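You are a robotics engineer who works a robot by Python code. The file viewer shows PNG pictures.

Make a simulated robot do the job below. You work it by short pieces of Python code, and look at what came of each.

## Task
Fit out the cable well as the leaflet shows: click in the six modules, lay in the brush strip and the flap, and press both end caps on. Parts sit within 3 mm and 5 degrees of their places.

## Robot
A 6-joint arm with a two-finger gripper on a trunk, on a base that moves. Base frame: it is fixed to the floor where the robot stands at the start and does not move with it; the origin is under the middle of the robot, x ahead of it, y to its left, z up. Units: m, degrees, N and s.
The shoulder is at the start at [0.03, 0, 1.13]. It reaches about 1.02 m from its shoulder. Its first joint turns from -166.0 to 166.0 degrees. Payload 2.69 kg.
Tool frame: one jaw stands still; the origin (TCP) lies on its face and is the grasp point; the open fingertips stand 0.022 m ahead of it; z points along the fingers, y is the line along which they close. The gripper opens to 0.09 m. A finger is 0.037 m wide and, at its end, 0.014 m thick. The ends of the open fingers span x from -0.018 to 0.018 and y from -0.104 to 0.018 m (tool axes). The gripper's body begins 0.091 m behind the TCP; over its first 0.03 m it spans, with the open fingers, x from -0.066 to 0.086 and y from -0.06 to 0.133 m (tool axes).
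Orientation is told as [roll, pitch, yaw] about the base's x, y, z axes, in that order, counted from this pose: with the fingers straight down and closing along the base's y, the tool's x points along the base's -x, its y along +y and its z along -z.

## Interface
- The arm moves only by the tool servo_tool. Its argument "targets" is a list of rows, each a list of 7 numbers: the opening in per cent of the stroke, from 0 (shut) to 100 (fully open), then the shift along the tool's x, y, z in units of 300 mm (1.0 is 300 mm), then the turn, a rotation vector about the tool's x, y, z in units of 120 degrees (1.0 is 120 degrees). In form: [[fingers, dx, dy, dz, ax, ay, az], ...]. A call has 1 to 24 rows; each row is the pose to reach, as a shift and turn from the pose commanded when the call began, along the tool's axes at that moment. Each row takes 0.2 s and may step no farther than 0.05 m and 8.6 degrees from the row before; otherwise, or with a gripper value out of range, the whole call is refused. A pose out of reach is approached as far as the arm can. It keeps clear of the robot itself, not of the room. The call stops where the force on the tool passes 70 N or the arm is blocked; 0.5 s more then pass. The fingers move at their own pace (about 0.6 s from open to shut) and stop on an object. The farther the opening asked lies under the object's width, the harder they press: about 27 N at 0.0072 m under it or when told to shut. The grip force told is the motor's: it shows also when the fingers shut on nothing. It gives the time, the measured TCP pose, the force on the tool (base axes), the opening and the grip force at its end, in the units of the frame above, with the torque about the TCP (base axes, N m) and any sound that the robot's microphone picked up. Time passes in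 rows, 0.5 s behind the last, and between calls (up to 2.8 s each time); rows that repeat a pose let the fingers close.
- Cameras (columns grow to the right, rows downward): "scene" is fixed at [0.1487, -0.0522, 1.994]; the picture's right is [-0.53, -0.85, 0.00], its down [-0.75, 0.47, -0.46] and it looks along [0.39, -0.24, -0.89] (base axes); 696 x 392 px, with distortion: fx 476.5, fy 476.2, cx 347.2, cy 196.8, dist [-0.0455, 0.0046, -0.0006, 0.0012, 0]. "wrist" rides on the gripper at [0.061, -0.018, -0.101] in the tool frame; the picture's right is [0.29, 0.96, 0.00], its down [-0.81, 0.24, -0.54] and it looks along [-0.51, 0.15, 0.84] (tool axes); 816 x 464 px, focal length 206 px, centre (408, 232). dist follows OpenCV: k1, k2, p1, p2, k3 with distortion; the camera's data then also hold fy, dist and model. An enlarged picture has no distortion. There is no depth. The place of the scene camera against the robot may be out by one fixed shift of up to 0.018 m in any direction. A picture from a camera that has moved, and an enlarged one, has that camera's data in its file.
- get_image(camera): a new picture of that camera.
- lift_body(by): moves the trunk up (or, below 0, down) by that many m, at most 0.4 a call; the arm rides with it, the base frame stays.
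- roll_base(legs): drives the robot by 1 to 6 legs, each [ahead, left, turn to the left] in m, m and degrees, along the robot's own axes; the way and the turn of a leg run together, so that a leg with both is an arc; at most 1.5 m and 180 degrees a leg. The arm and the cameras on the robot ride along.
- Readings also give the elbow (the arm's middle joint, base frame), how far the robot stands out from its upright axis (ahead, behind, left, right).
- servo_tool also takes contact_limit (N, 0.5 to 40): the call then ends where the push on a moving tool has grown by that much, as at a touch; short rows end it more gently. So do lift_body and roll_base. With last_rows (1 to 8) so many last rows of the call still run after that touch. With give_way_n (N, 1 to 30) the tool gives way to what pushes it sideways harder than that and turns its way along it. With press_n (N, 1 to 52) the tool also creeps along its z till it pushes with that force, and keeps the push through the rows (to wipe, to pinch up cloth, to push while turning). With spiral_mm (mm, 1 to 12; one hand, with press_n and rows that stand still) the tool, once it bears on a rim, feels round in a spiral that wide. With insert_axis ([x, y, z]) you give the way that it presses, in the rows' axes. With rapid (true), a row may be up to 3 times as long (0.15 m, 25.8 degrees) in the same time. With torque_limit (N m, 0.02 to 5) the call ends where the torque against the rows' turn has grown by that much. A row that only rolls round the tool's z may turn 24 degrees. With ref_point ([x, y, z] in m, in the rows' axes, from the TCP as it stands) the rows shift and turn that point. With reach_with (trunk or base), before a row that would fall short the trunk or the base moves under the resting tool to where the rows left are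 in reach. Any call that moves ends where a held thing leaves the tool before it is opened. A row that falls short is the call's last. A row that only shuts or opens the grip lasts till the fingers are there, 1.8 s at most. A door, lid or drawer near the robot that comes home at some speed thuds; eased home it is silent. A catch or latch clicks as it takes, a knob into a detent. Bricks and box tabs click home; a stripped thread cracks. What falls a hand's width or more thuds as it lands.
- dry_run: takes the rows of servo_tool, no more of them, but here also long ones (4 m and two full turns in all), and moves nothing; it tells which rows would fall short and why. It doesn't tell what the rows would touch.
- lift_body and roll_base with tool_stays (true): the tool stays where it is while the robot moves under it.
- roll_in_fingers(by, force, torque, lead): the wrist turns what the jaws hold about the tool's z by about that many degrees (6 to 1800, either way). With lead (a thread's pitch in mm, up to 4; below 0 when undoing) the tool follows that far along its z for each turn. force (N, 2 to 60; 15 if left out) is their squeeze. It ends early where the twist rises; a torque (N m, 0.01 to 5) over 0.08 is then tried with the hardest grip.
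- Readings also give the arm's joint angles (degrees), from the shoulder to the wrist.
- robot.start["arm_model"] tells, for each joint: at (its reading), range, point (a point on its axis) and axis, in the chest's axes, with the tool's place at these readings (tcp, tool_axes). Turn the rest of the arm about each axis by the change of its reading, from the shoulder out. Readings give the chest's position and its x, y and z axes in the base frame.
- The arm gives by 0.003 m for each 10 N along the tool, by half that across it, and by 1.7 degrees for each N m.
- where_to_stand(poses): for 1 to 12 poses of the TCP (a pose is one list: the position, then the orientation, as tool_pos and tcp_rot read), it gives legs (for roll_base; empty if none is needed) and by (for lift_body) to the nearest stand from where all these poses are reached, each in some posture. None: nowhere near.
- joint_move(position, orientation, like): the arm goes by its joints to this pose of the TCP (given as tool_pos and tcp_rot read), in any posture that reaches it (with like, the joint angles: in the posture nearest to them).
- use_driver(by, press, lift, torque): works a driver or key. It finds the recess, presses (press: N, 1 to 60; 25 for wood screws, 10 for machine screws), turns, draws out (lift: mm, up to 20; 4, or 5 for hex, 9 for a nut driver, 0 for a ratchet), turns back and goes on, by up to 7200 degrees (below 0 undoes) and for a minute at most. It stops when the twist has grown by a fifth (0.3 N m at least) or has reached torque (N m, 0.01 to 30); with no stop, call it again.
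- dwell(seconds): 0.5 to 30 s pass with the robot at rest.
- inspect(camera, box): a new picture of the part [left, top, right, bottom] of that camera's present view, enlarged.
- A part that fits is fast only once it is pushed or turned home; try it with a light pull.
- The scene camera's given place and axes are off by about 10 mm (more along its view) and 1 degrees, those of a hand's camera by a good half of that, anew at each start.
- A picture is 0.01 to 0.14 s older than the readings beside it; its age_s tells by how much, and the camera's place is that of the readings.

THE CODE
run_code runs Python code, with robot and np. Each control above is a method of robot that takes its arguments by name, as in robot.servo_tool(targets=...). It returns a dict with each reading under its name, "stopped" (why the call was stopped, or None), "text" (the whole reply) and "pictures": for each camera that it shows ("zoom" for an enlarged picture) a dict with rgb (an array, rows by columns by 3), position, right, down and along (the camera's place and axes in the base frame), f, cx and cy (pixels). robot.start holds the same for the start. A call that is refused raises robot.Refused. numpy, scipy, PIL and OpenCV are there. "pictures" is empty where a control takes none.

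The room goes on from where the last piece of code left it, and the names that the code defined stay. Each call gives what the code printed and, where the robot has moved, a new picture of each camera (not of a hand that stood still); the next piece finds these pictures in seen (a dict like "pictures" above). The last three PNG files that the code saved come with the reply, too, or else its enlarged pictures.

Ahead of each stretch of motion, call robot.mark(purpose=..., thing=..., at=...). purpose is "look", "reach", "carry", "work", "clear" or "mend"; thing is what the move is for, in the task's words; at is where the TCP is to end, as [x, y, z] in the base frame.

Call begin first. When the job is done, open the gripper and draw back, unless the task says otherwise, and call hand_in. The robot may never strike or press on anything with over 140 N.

Request:
begin()

```text
The code runs in /workdir/runs/start0.
time_s: 0.0
tool_pos: [-0.0757, -0.4467, 1.048]
tcp_rot: [0.1, -0.1, 0.1]
wrist_force: [-0.2, 0.3, -0.3]
torque: [0.03, -0.02, 0.0]
grip_width: 0.0901
gripper_force: 0.1
joint angles: [103.5, 16.3, 0.0, 115.5, 0.0, 48.1, -103.5]
elbow: [-0.0071, -0.1466, 1.5064]
trunk travel left (down, up): [-0.199, 0.341]
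robot x, y, heading: [0.0002, -0.0006, 0.1]
stands out: [0.27, 0.27, 0.27, 0.554]
chest position: [0.0006, -0.0024, 1.129]
chest axes: [[1.0, 0.0, 0.0001], [0.0, 1.0, 0.0021], [-0.0001, -0.0021, 1.0]]
at 0 s; pictures: scene, wrist
```

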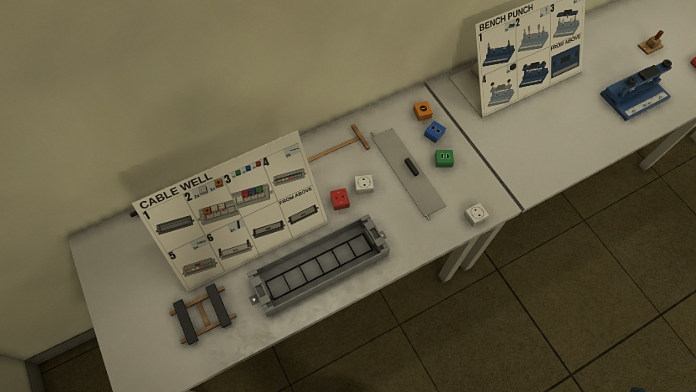

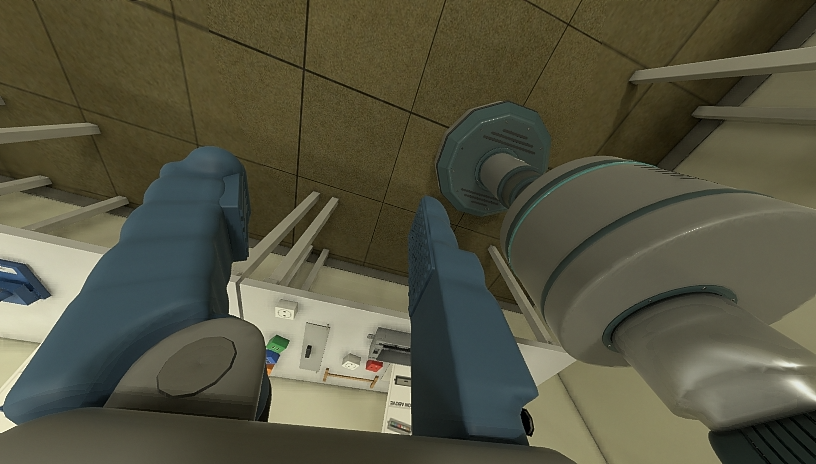

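```python
import numpy as np, cv2
from PIL import Image
print(robot.start.keys())
print(robot.start['arm_model'])
for k,v in robot.start['pictures'].items():
    print(k,{a:b for a,b in v.items() if a!='rgb'})
r=robot.inspect(camera='scene',box=[125,120,335,300])
print(r['text'])
z=r['pictures']['zoom']; print({a:b for a,b in z.items() if a!='rgb'}, z['rgb'].shape)
```

```text
dict_keys(['stopped', 'text', 'time_s', 'tool_pos', 'tcp_rot', 'wrist_force', 'torque', 'grip_width', 'gripper_force', 'joint angles', 'elbow', 'trunk travel left (down, up)', 'robot x, y, heading', 'stands out', 'chest position', 'chest axes', 'pictures', 'arm_model'])
{'at': [103.51, 16.33, 0.0, 115.55, 0.01, 48.06, -103.52], 'range': [[-164.0, 164.0], [-84.0, 118.0], [0.0, 0.0], [2.0, 147.0], [-164.0, 164.0], [-115.0, 115.0], [-172.0, 172.0]], 'point': [[0.0301, 0.002, -0.1725], [0.0301, 0.0023, 0.0007], [0.0221, -0.0307, 0.1175], [-0.0054, -0.1447, 0.3791], [-0.0324, -0.2572, 0.3288], [-0.0767, -0.4418, 0.1592], [-0.0767, -0.442, 0.0892]], 'axis': [[-0.0001, -0.0021, -1.0], [0.9723, -0.2337, 0.0004], [0.0, 0.0, 0.0], [0.9723, -0.2337, 0.0004], [-0.1741, -0.7253, -0.666], [0.9723, -0.2338, 0.0005], [-0.0003, -0.0032, -1.0]], 'slides': [False, False, False, False, False, False, False], 'tcp': [-0.0768, -0.4426, -0.0788], 'tool_axes': [[-1.0, -0.0001, 0.0003], [-0.0001, 1.0, -0.0032], [-0.0003, -0.0032, -1.0]]}
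scene {'position': array([ 0.1487, -0.0522,  1.994 ]), 'right': array([-0.5307, -0.8476,  0.    ]), 'down': array([-0.7541,  0.4722, -0.4565]), 'along': array([ 0.3869, -0.2422, -0.8897]), 'f': 476.5, 'cx': 347.2, 'cy': 196.8, 'fy': 476.2, 'dist': array([-0.0455,  0.0046, -0.0006,  0.0012,  0.    ]), 'model': 'radial', 'age_s': 0.037}
wrist {'position': array([-0.1372, -0.4653,  1.1489]), 'right': array([-2.891e-01,  9.573e-01, -3.000e-04]), 'down': array([0.8087, 0.2443, 0.5352]), 'along': array([ 0.5124,  0.1545, -0.8447]), 'f': 205.7, 'cx': 408.0, 'cy': 232.0, 'age_s': 0.029}
2.13 times; it has an f, cx and cy of its own
{'position': array([ 0.1487, -0.0522,  1.994 ]), 'right': array([-0.5307, -0.8476,  0.    ]), 'down': array([-0.7541,  0.4722, -0.4565]), 'along': array([ 0.3869, -0.2422, -0.8897]), 'f': 1017.0, 'cx': 601.4, 'cy': 165.8, 'age_s': 0.037} (390, 696, 3)
at 0 s; pictures: 002_zoom.png
```

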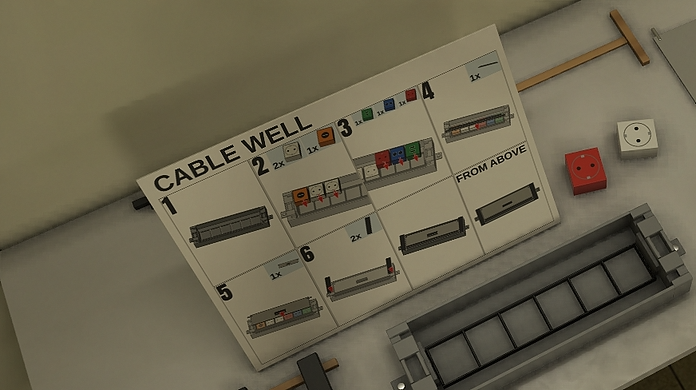

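```python
def zoom(box,cam='scene'):
    r=robot.inspect(camera=cam,box=box); return r['pictures']['zoom']
def save(img,name,s=1):
    im=Image.fromarray(img)
    if s!=1: im=im.resize((int(im.width*s),int(im.height*s)),Image.LANCZOS)
    im.save(name)
z1=zoom([185,170,265,230]); save(z1['rgb'],'a.png',2)
z2=zoom([215,150,295,210]); save(z2['rgb'],'b.png',2)
z3=zoom([255,140,335,200]); save(z3['rgb'],'c.png',2)
print(z1['f'],z1['rgb'].shape)
```

```text
3072.2 (390, 696, 3)
at 0 s; pictures: a.png, b.png, c.png
```

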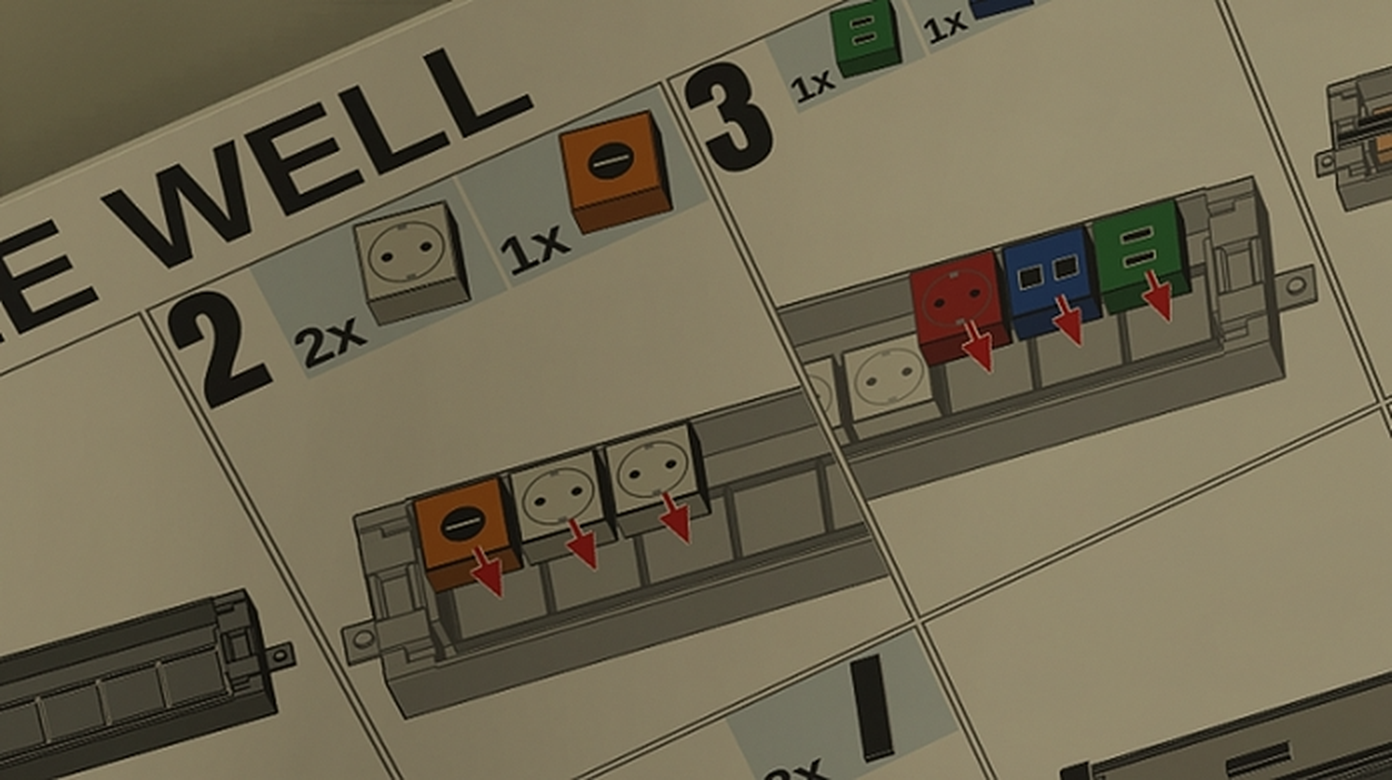

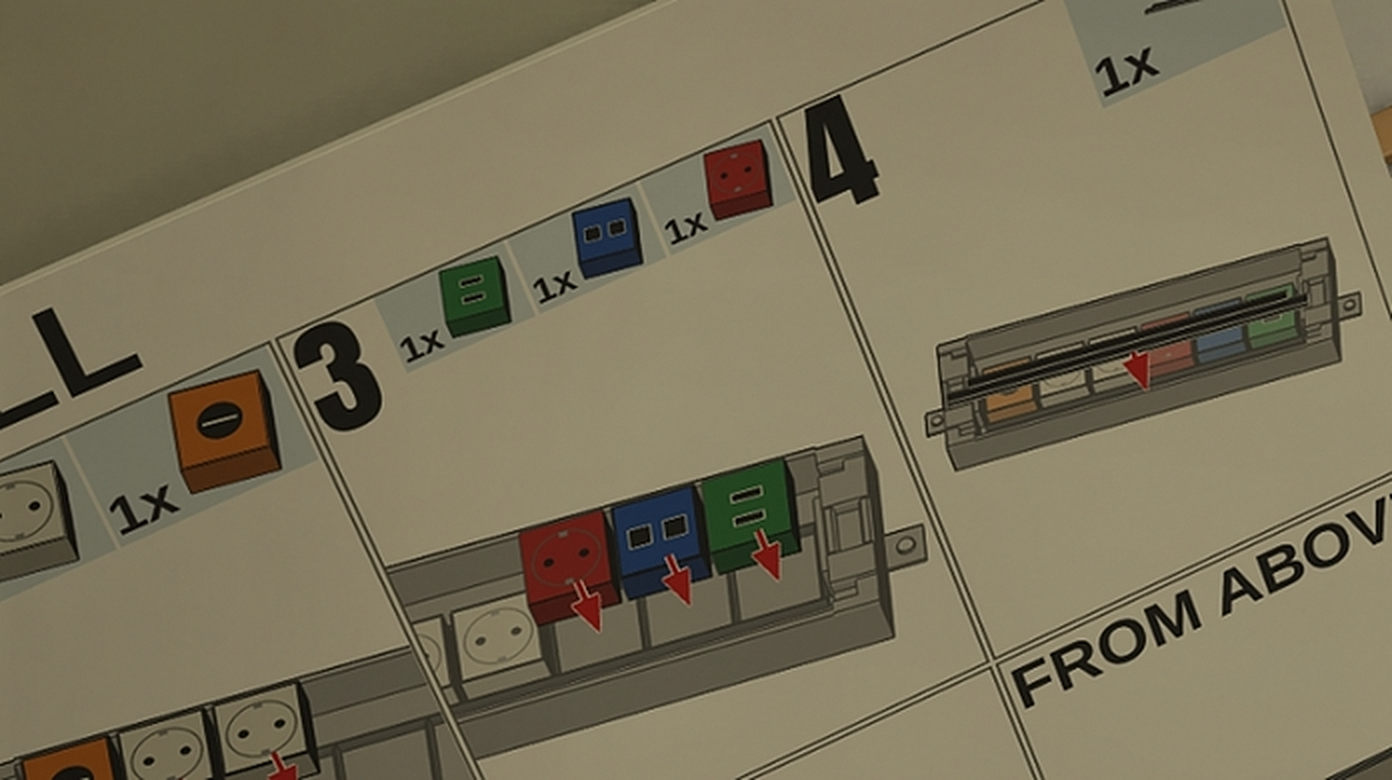

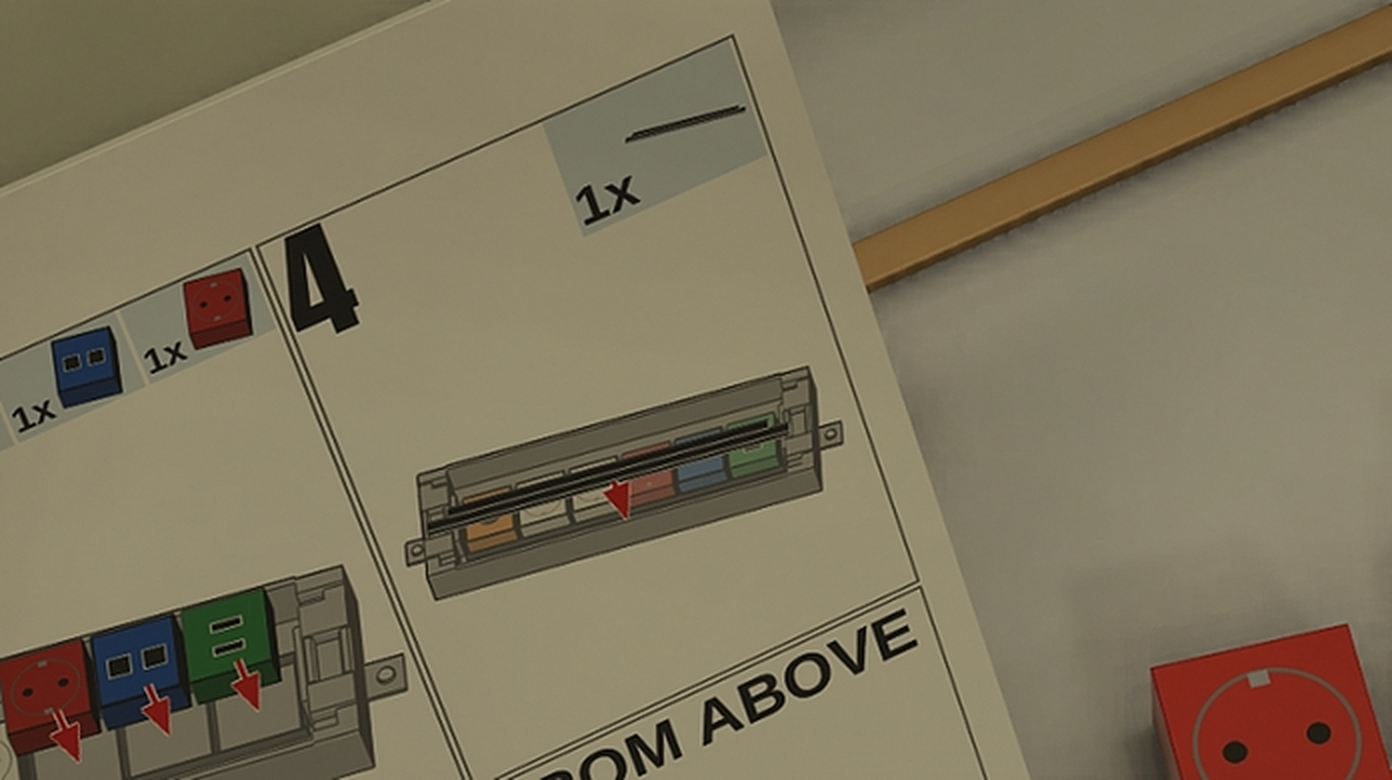

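```python
z1=zoom([165,225,245,285]); save(z1['rgb'],'a.png',2)
z2=zoom([245,185,325,245]); save(z2['rgb'],'b.png',2)
z3=zoom([135,190,215,250]); save(z3['rgb'],'c.png',2)
```

```text
at 0 s; pictures: a.png, b.png, c.png
```

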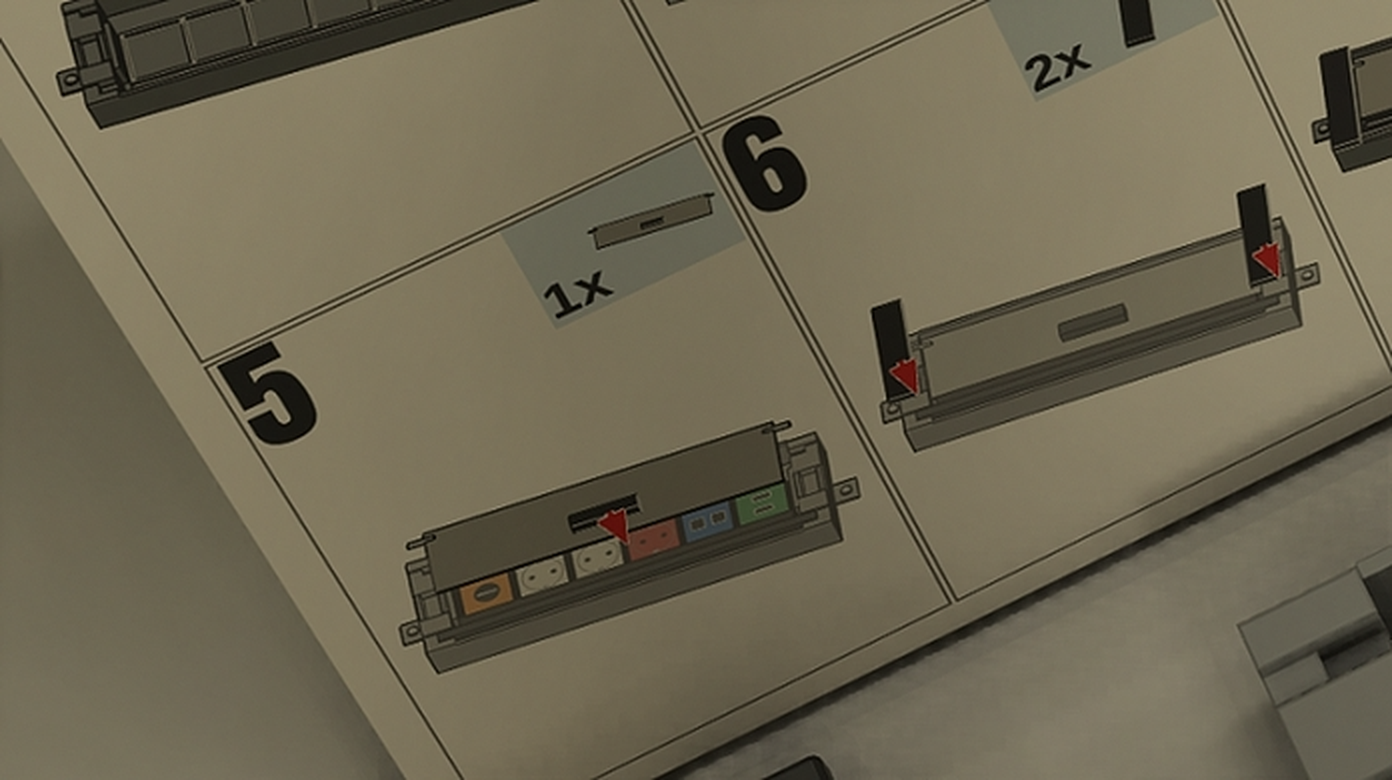

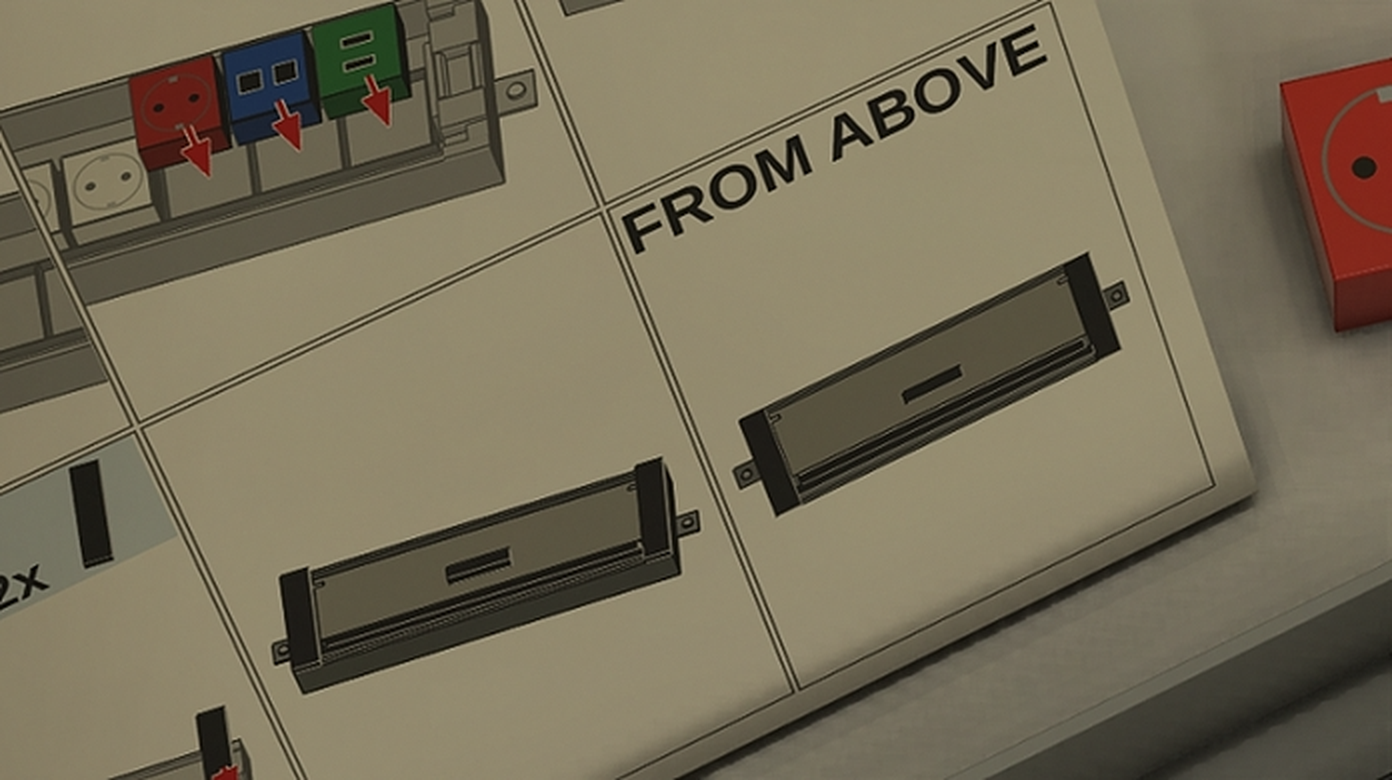

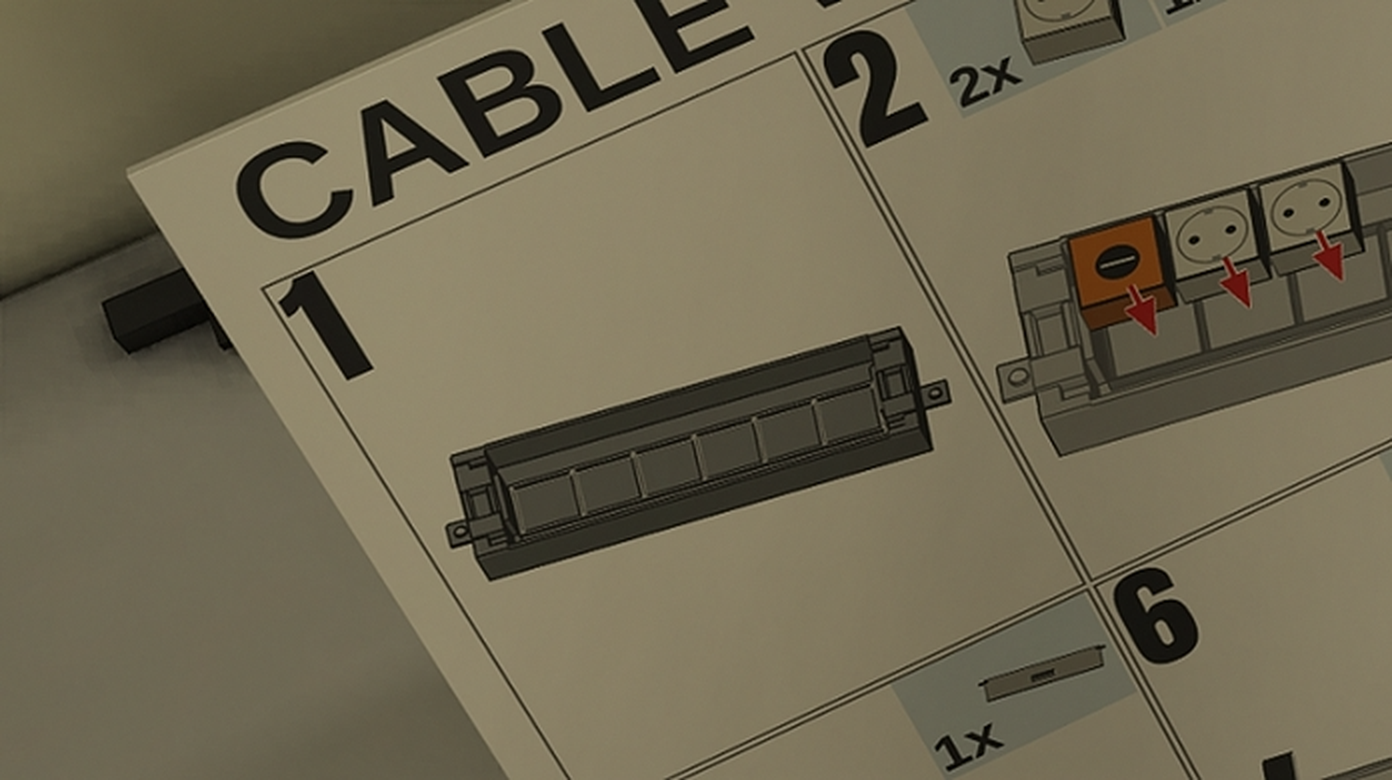

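```python
z1=zoom([240,205,400,320]); save(z1['rgb'],'a.png',2)
z2=zoom([300,90,500,235]); save(z2['rgb'],'b.png',2)
z3=zoom([155,275,255,350]); save(z3['rgb'],'c.png',2)
```

```text
at 0 s; pictures: a.png, b.png, c.png
```

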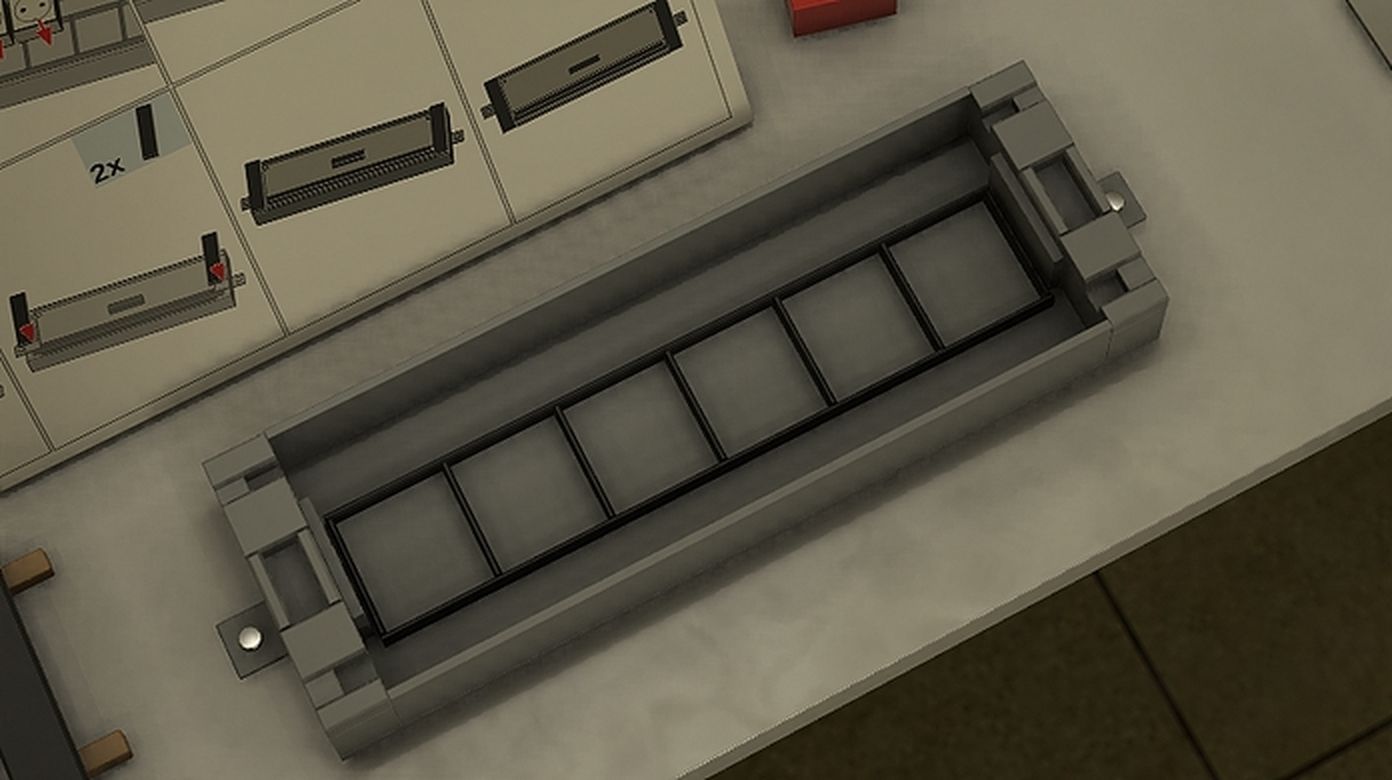

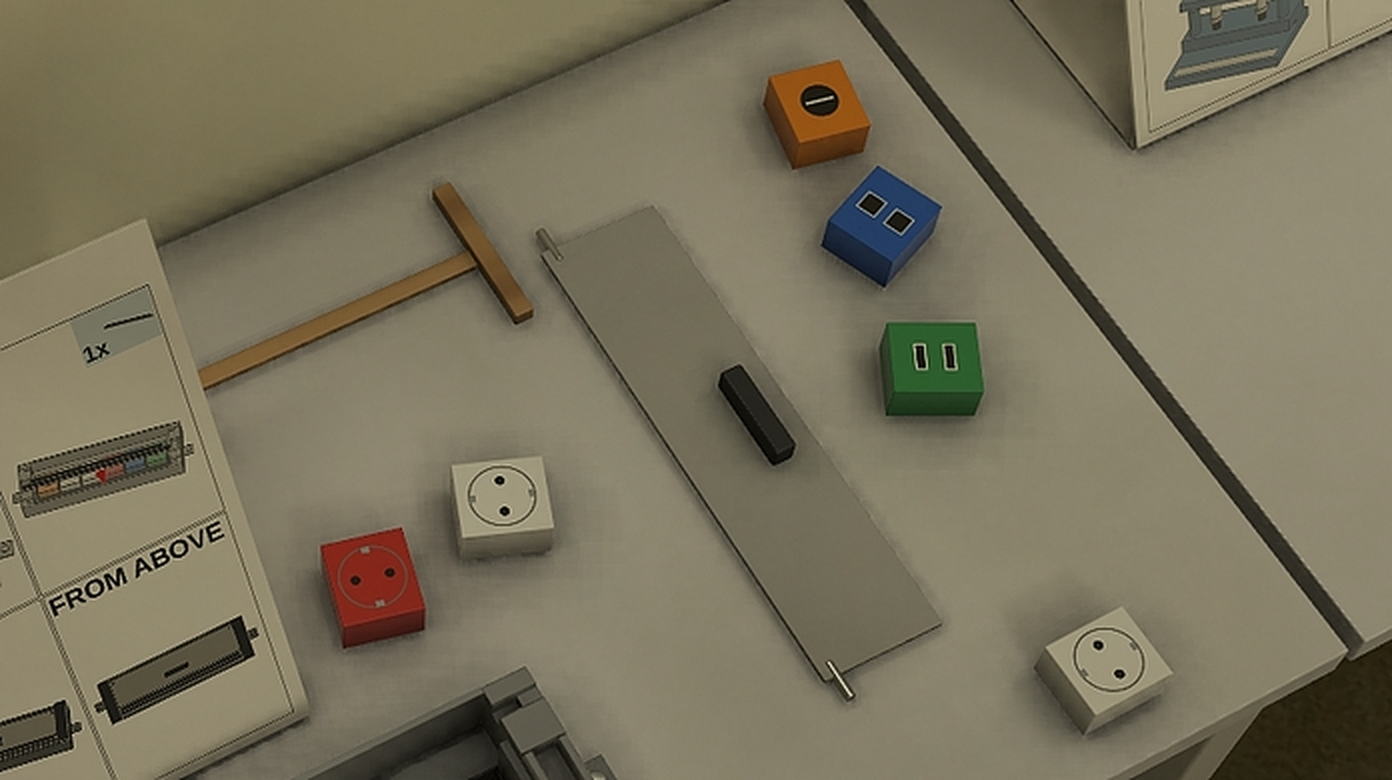

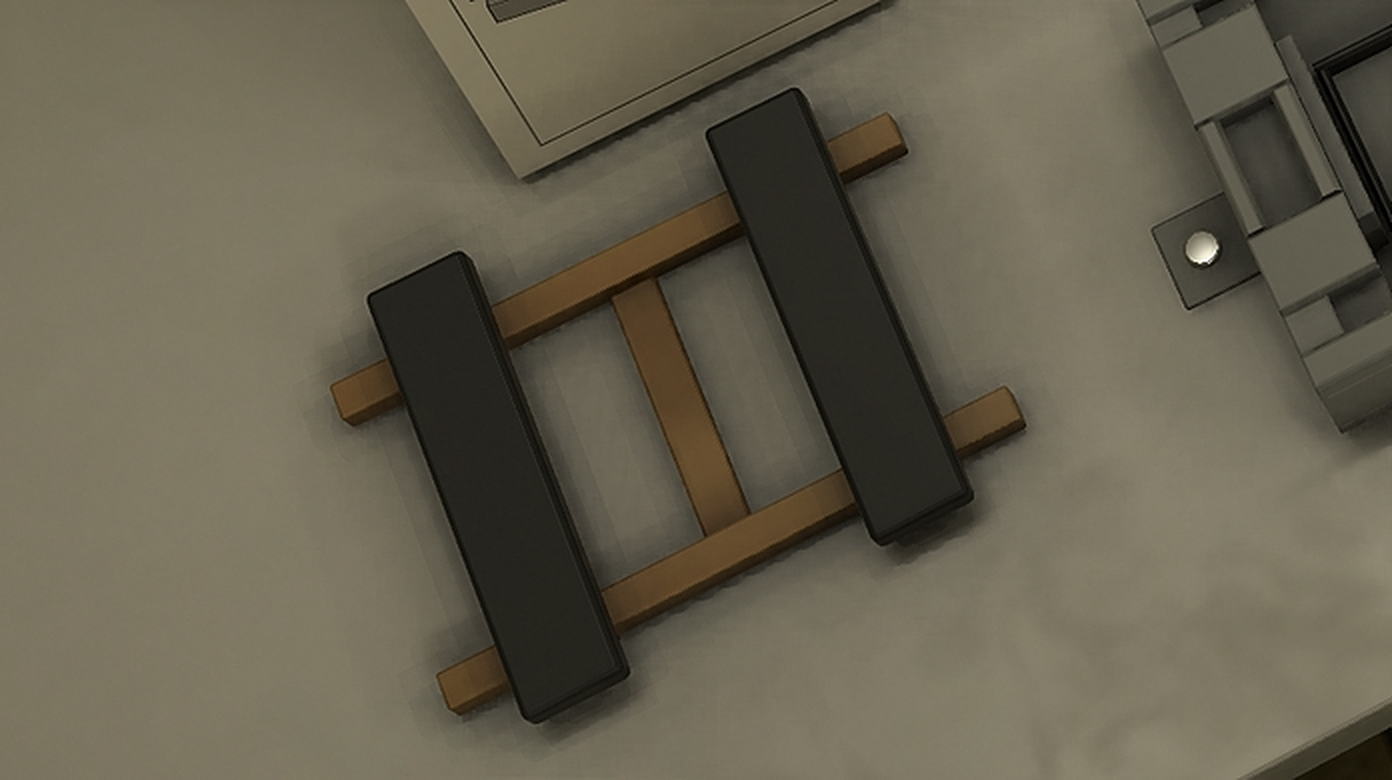

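```python
zw=zoom([255,280,425,440],'wrist'); save(zw['rgb'],'a.png',2)
print({a:b for a,b in zw.items() if a!='rgb'}, zw['rgb'].shape)
zs=zoom([100,185,170,235]); save(zs['rgb'],'b.png',2)
zs2=zoom([290,105,390,175]); save(zs2['rgb'],'c.png',2)
```

```text
{'position': array([-0.1372, -0.4653,  1.1489]), 'right': array([-2.891e-01,  9.573e-01, -3.000e-04]), 'down': array([0.8087, 0.2443, 0.5352]), 'along': array([ 0.5124,  0.1545, -0.8447]), 'f': 596.4, 'cx': 605.2, 'cy': -139.2, 'age_s': 0.029} (464, 816, 3)
at 0 s; pictures: a.png, b.png, c.png
```

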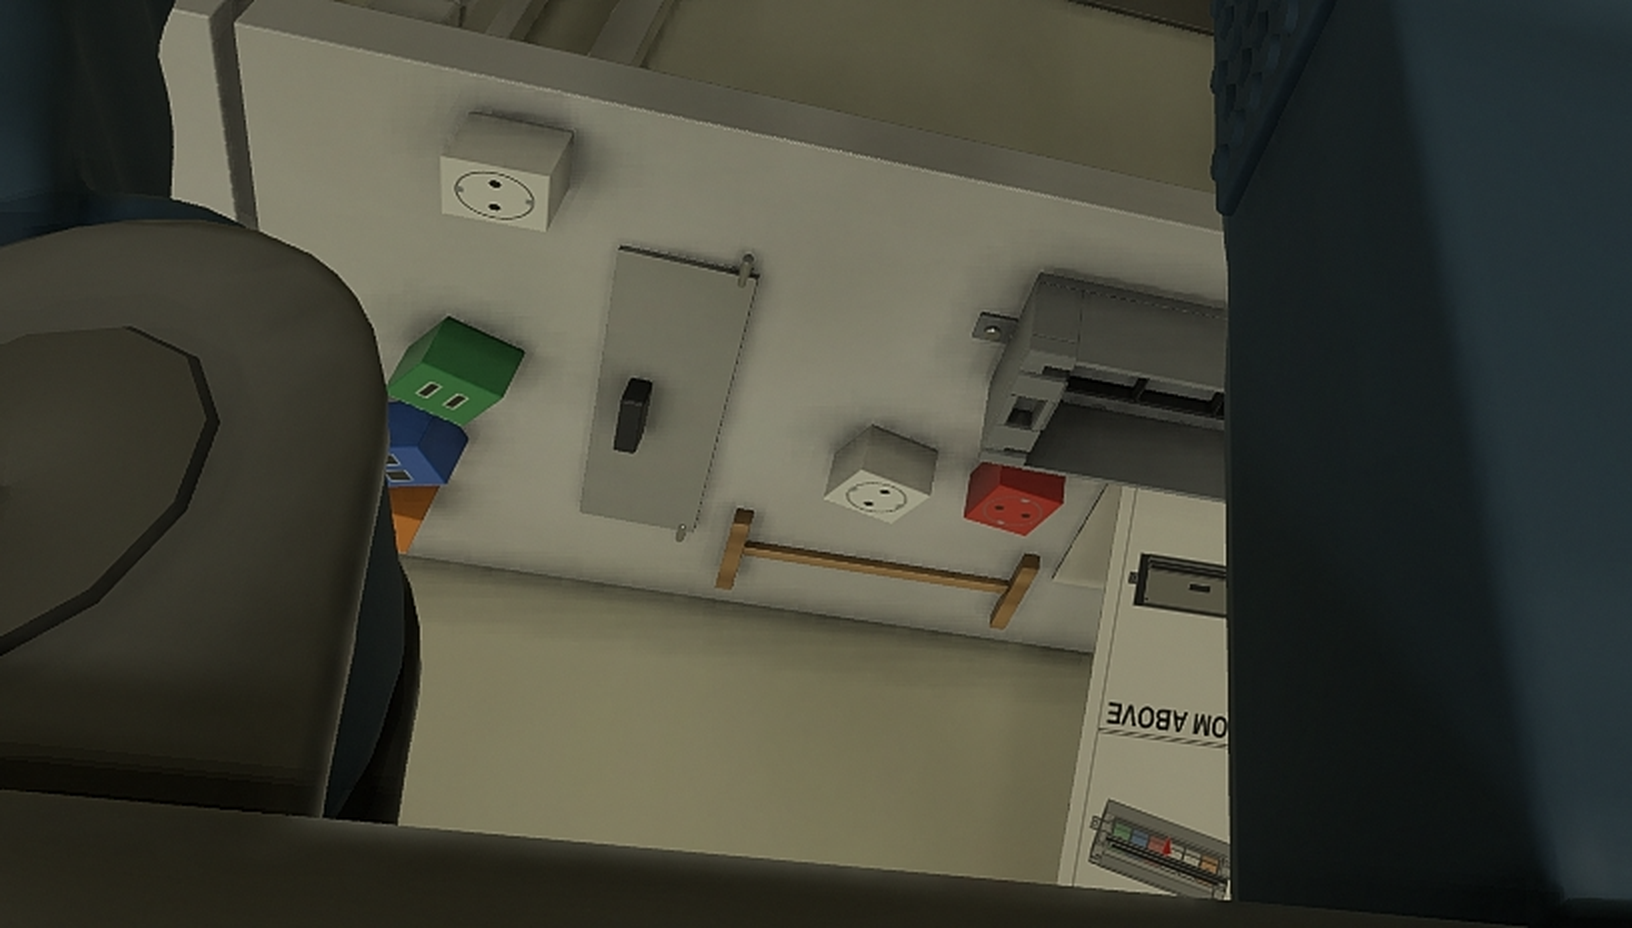

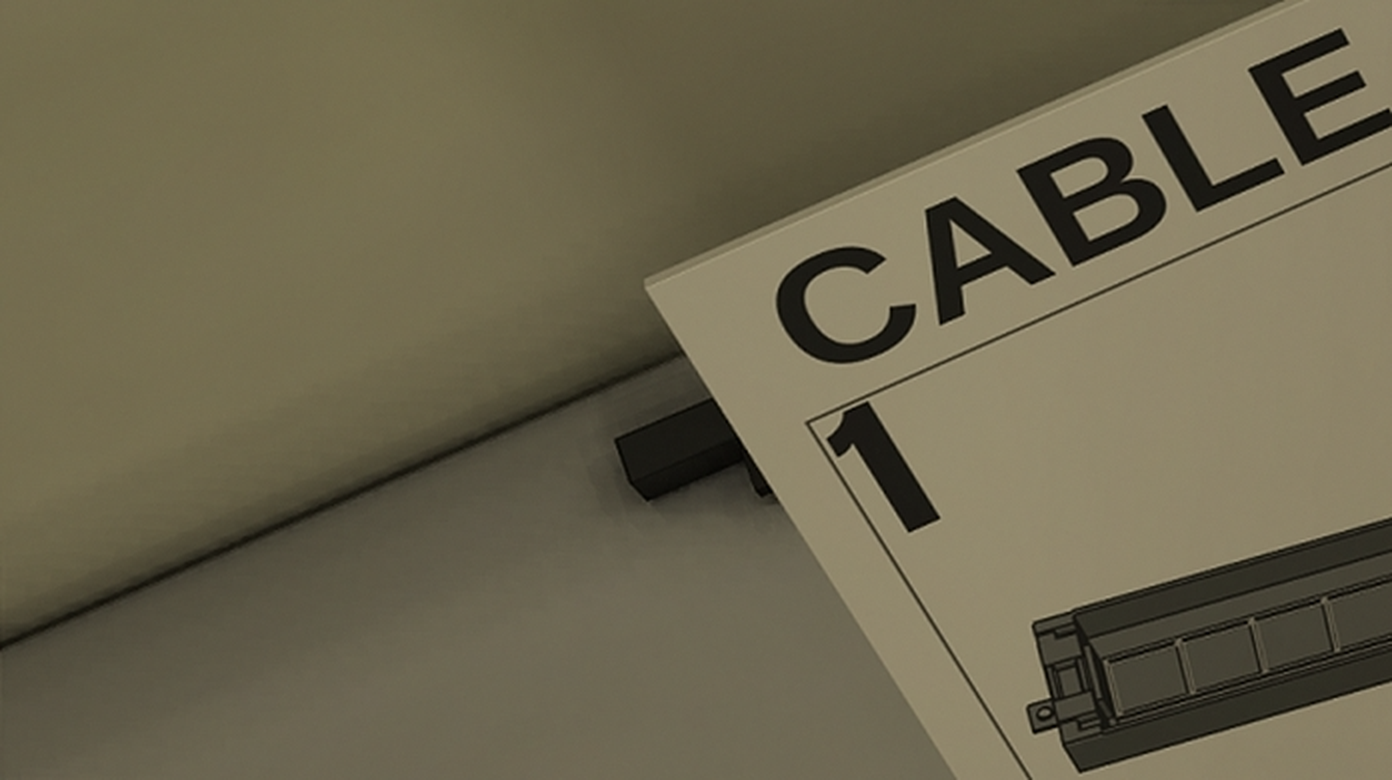

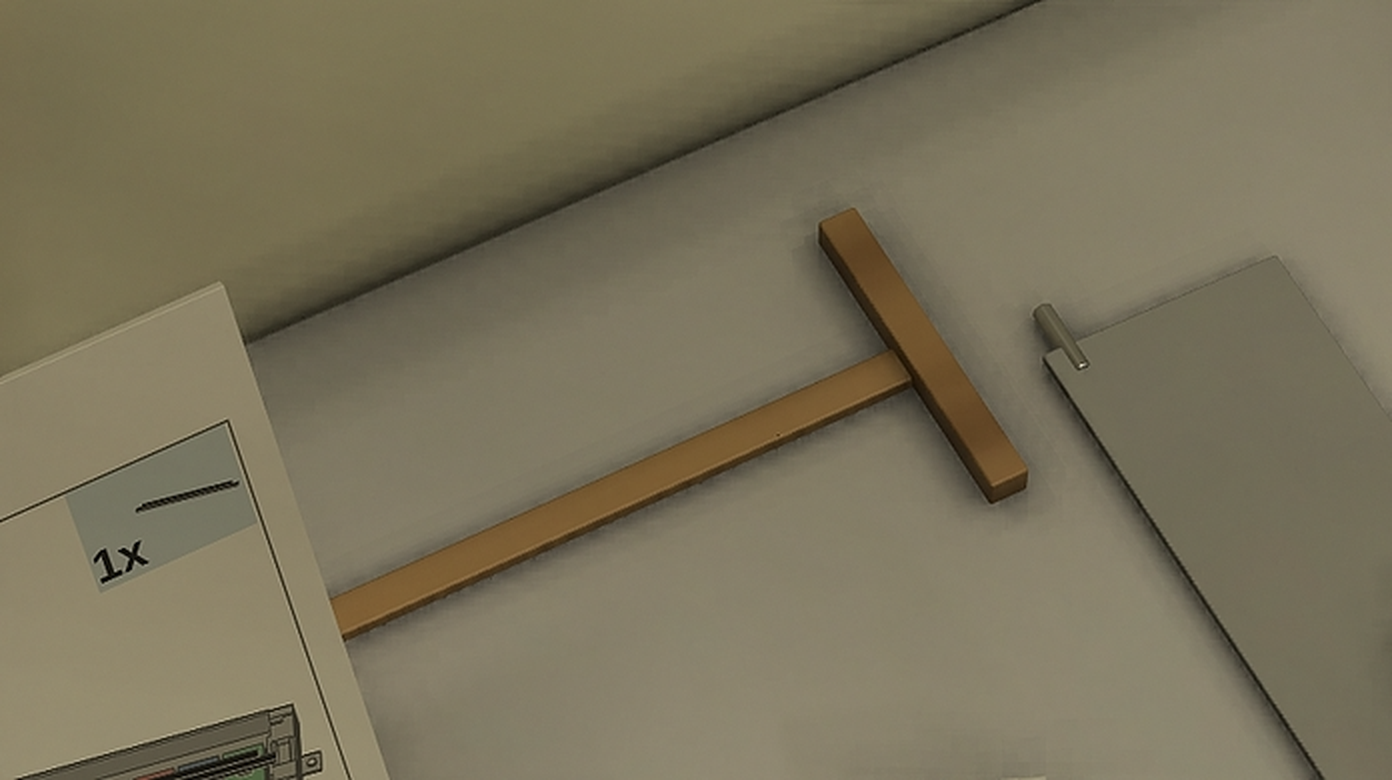

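```python
def ray(c,u,v):
    x=(u-c['cx'])/c['f']; y=(v-c['cy'])/c.get('fy',c['f'])
    if 'dist' in c and c['dist'] is not None:
        K=np.array([[c['f'],0,c['cx']],[0,c.get('fy',c['f']),c['cy']],[0,0,1]])
        x,y=cv2.undistortPoints(np.array([[[u,v]]],float),K,np.array(c['dist']))[0,0]
    d=x*np.array(c['right'])+y*np.array(c['down'])+np.array(c['along'])
    return np.array(c['position']),d/np.linalg.norm(d)
def onz(c,u,v,z):
    o,d=ray(c,u,v); return o+d*(z-o[2])/d[2]
def tri(obs):
    A=np.zeros((3,3));b=np.zeros(3);rs=[]
    for c,u,v in obs:
        o,d=ray(c,u,v);M=np.eye(3)-np.outer(d,d);A+=M;b+=M@o;rs.append((o,M))
    p=np.linalg.solve(A,b)
    return p,[round(float(np.linalg.norm(M@(p-o))),4) for o,M in rs]
def proj(c,p):
    q=np.array(p)-c['position'];z=q@c['along']
    return np.array([c['cx']+c['f']*(q@c['right'])/z,c['cy']+c.get('fy',c['f'])*(q@c['down'])/z])
np.set_printoptions(precision=4,suppress=True)
S_well=zoom([240,205,400,320]); S_parts=zoom([300,90,500,235]); S_caps=zoom([155,275,255,350]); S_strip=zs; W0=zw
h=lambda u,v:((u+.5)/2-.5,(v+.5)/2-.5)
def T(a,pa,b,pb): return tri([(a,*h(*pa)),(b,*h(*pb))])
print('flap corner near right',T(S_parts,(941,624),W0,(620,248)))
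print('flap corner far right',T(S_parts,(654,206),W0,(581,511)))
print('white1 centre',T(S_parts,(1108,659),W0,(494,195)))
print('white2 centre',T(S_parts,(502,495),W0,(876,497)))
print('red centre',T(S_parts,(372,576),W0,(1011,511)))
print('green centre',T(S_parts,(935,357),W0,(442,395)))
print('screw',T(S_well,(1114,200),W0,(992,329)))
print('table corner',T(S_parts,(1347,649),W0,(236,22)))
print('well corner top near right',T(S_well,(1168,297),W0,(1022,349)))
print('well corner top far right',T(S_well,(1024,61),W0,(980,460)))
```

```text
flap corner near right (array([ 0.5058, -0.6051,  0.765 ]), [0.0058, 0.0058])
flap corner far right (array([ 0.8102, -0.6238,  0.7662]), [0.01, 0.01])
white1 centre (array([ 0.4362, -0.6548,  0.7912]), [0.0055, 0.0055])
white2 centre (array([ 0.6858, -0.4395,  0.787 ]), [0.0076, 0.0076])
red centre (array([ 0.6817, -0.3554,  0.7855]), [0.0069, 0.0069])
green centre (array([ 0.6314, -0.6885,  0.7914]), [0.0079, 0.0079])
screw (array([ 0.53  , -0.4005,  0.7612]), [0.0061, 0.0061])
table corner (array([ 0.3801, -0.779 ,  0.7654]), [0.0062, 0.0062])
well corner top near right (array([ 0.473 , -0.3868,  0.8009]), [0.0033, 0.0033])
well corner top far right (array([ 0.5868, -0.3902,  0.8044]), [0.007, 0.007])
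at 0 s; pictures: 015_zoom.png, 016_zoom.png, 017_zoom.png
```

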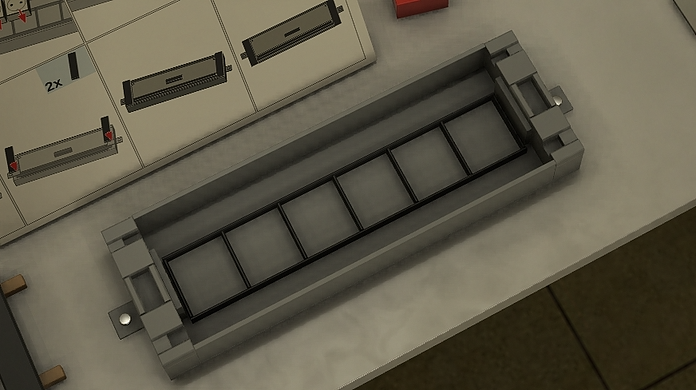

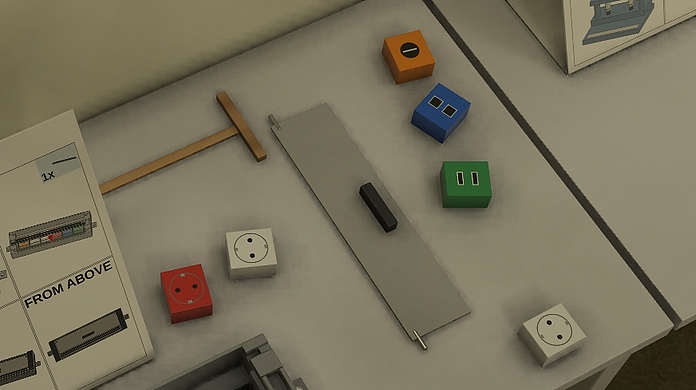

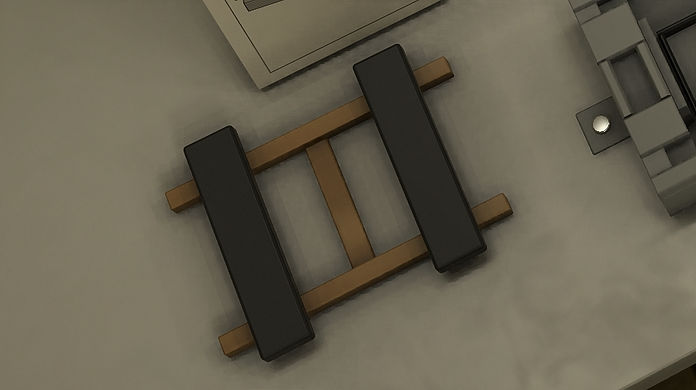

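```python
TZ=0.76
def P(c,p,z): return onz(c,*h(*p),z)
sc=robot.start['pictures']['scene']
print('well top corners',[P(S_well,p,0.805) for p in [(203,463),(1024,61),(1168,297),(328,730)]])
print('cells',[P(S_well,p,0.775) for p in [(327,518),(987,192),(1053,296),(384,636)]])
print('screws',[P(S_well,p,0.765) for p in [(249,637),(1114,200)]])
mods={'orange':[(767,77),(839,60),(870,126),(797,144)],'blue':[(878,166),(941,207),(890,259),(826,217)],'green':[(886,323),(976,322),(984,391),(889,392)],
'white1':[(1125,606),(1172,673),(1092,712),(1045,645)],'white2':[(451,464),(541,456),(554,528),(461,537)],'red':[(321,545),(402,528),(425,604),(343,623)]}
for k,v in mods.items():
    q=np.array([P(S_parts,p,0.79) for p in v]);print(k,q.mean(0),[round(np.linalg.norm(q[i]-q[(i+1)%4]),4) for i in range(4)],[round(np.degrees(np.arctan2(*(q[(i+1)%4]-q[i])[[1,0]])),1) for i in range(4)])
print('flap',[P(S_parts,p,0.763) for p in [(541,254),(654,206),(941,624),(823,680)]])
print('flap pins',[P(S_parts,p,0.766) for p in [(541,231),(852,698)]])
print('flap handle',[P(S_parts,p,0.78) for p in [(720,373),(739,365),(795,445),(776,454)]])
print('cap L',[P(S_caps,p,0.785) for p in [(367,297),(465,252),(625,665),(527,712)]])
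print('cap R',[P(S_caps,p,0.785) for p in [(706,132),(800,88),(970,490),(875,537)]])
print('leaflet bottom',onz(sc,186,292,TZ),onz(sc,327,222,TZ))
print('wall',onz(sc,68,236,TZ),onz(sc,425,82,TZ),'front',onz(sc,170,392,TZ),onz(sc,521,211,TZ), 'left',onz(sc,114,392,TZ))
print('strip end',[P(S_strip,p,0.77) for p in [(615,439),(632,477),(714,399)]],P(S_strip,(649,500),TZ),P(S_strip,(760,496),TZ))
for z in [0.95,1.0,1.05]: print('leaflet top',z,onz(sc,131,203,z),onz(sc,298,130,z))
print('rack',P(S_parts,(440,187),.77),P(S_parts,(525,315),.77))
print('leaflet back foot',onz(W0,*h(1053,580),TZ),'front',onz(W0,*h(1108,485),TZ), 'rack',onz(W0,*h(1030,556),TZ),onz(W0,*h(998,626),.77))
print(onz(W0,*h(1090,653),TZ))
```

```text
well top corners [array([ 0.6143, -0.0354,  0.805 ]), array([ 0.5894, -0.3971,  0.805 ]), array([ 0.4732, -0.3889,  0.805 ]), array([ 0.4974, -0.0286,  0.805 ])]
cells [array([ 0.5802, -0.0661,  0.775 ]), array([ 0.5589, -0.3603,  0.775 ]), array([ 0.5065, -0.3582,  0.775 ]), array([ 0.5269, -0.063 ,  0.775 ])]
screws [array([ 0.5575, -0.0185,  0.765 ]), array([ 0.5313, -0.4054,  0.765 ])]
orange [ 0.8104 -0.7477  0.79  ] [np.float64(0.0453), np.float64(0.0505), np.float64(0.0455), np.float64(0.0508)] [np.float64(-105.9), np.float64(164.5), np.float64(74.5), np.float64(-15.6)]
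blue [ 0.7267 -0.7329  0.79  ] [np.float64(0.0444), np.float64(0.0483), np.float64(0.0448), np.float64(0.0485)] [np.float64(-162.5), np.float64(105.9), np.float64(17.8), np.float64(-74.5)]
green [ 0.6336 -0.6977  0.79  ] [np.float64(0.0505), np.float64(0.0451), np.float64(0.0525), np.float64(0.0451)] [np.float64(-121.3), np.float64(147.8), np.float64(58.7), np.float64(-34.8)]
white1 [ 0.4371 -0.6619  0.79  ] [np.float64(0.0436), np.float64(0.0497), np.float64(0.0433), np.float64(0.0503)] [np.float64(174.5), np.float64(84.5), np.float64(-4.6), np.float64(-95.1)]
white2 [ 0.687  -0.4459  0.79  ] [np.float64(0.0493), np.float64(0.0449), np.float64(0.0503), np.float64(0.0452)] [np.float64(-116.2), np.float64(155.6), np.float64(64.2), np.float64(-25.6)]
red [ 0.6833 -0.3618  0.79  ] [np.float64(0.0445), np.float64(0.0472), np.float64(0.0446), np.float64(0.0481)] [np.float64(-108.7), np.float64(163.0), np.float64(72.5), np.float64(-17.2)]
flap [array([ 0.8217, -0.5615,  0.763 ]), array([ 0.8148, -0.6364,  0.763 ]), array([ 0.5075, -0.6123,  0.763 ]), array([ 0.5144, -0.5388,  0.763 ])]
flap pins [array([ 0.8335, -0.5691,  0.766 ]), array([ 0.4969, -0.5444,  0.766 ])]
flap handle [array([ 0.6925, -0.5953,  0.78  ]), array([ 0.6912, -0.6073,  0.78  ]), array([ 0.6326, -0.6035,  0.78  ]), array([ 0.6335, -0.5913,  0.78  ])]
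cap L [array([0.651 , 0.1649, 0.785 ]), array([0.6486, 0.1394, 0.785 ]), array([0.5331, 0.1466, 0.785 ]), array([0.5354, 0.1713, 0.785 ])]
cap R [array([0.6448, 0.0748, 0.785 ]), array([0.6427, 0.0495, 0.785 ]), array([0.5267, 0.057 , 0.785 ]), array([0.5287, 0.0818, 0.785 ])]
leaflet bottom [0.6715 0.1266 0.76  ] [ 0.6476 -0.2969  0.76  ]
wall [1.0001 0.3511 0.76  ] [ 0.9125 -0.8362  0.76  ] front [0.4612 0.262  0.76  ] [ 0.3805 -0.7879  0.76  ] left [0.533  0.3809 0.76  ]
strip end [array([0.967 , 0.1716, 0.77  ]), array([0.9579, 0.1717, 0.77  ]), array([0.9651, 0.1532, 0.77  ])] [0.9584 0.1725 0.76  ] [0.9482 0.1548 0.76  ]
leaflet top 0.95 [0.8717 0.1261 0.95  ] [ 0.8413 -0.3315  0.95  ]
leaflet top 1.0 [0.8371 0.1175 1.    ] [ 0.8082 -0.3181  1.    ]
leaflet top 1.05 [0.8025 0.109  1.05  ] [ 0.775  -0.3047  1.05  ]
rack [ 0.8887 -0.5344  0.77  ] [ 0.7878 -0.5279  0.77  ]
leaflet back foot [ 0.8207 -0.2932  0.76  ] front [ 0.6792 -0.2887  0.76  ] rack [ 0.7899 -0.3164  0.76  ] [ 0.8784 -0.3197  0.77  ]
[ 0.931  -0.2393  0.76  ]
at 0 s; pictures: none, as the robot has not moved
```

```python
S_L=zoom([245,262,305,320]); save(S_L['rgb'],'a.png',2)
S_R=zoom([340,208,400,262]); save(S_R['rgb'],'b.png',2)
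S_M=zoom([400,95,470,175]); save(S_M['rgb'],'c.png',2)
poses=[[0.81,-0.745,0.79,0,0,75],[0.81,-0.745,0.92,0,0,75],[0.53,-0.09,0.79,0,0,86],[0.51,-0.335,0.79,0,0,86],[0.51,-0.335,0.92,0,0,86],[0.437,-0.66,0.79,0,0,-5]]
print(robot.where_to_stand(poses=poses))
```

```text
{'stopped': None, 'text': 'legs: [[0.225, -0.525, 0.0]]\nby: 0.1', 'legs': [[0.225, -0.525, 0.0]], 'by': 0.1, 'pictures': {}}
at 0 s; pictures: scene, wrist, a.png, b.png, c.png
```

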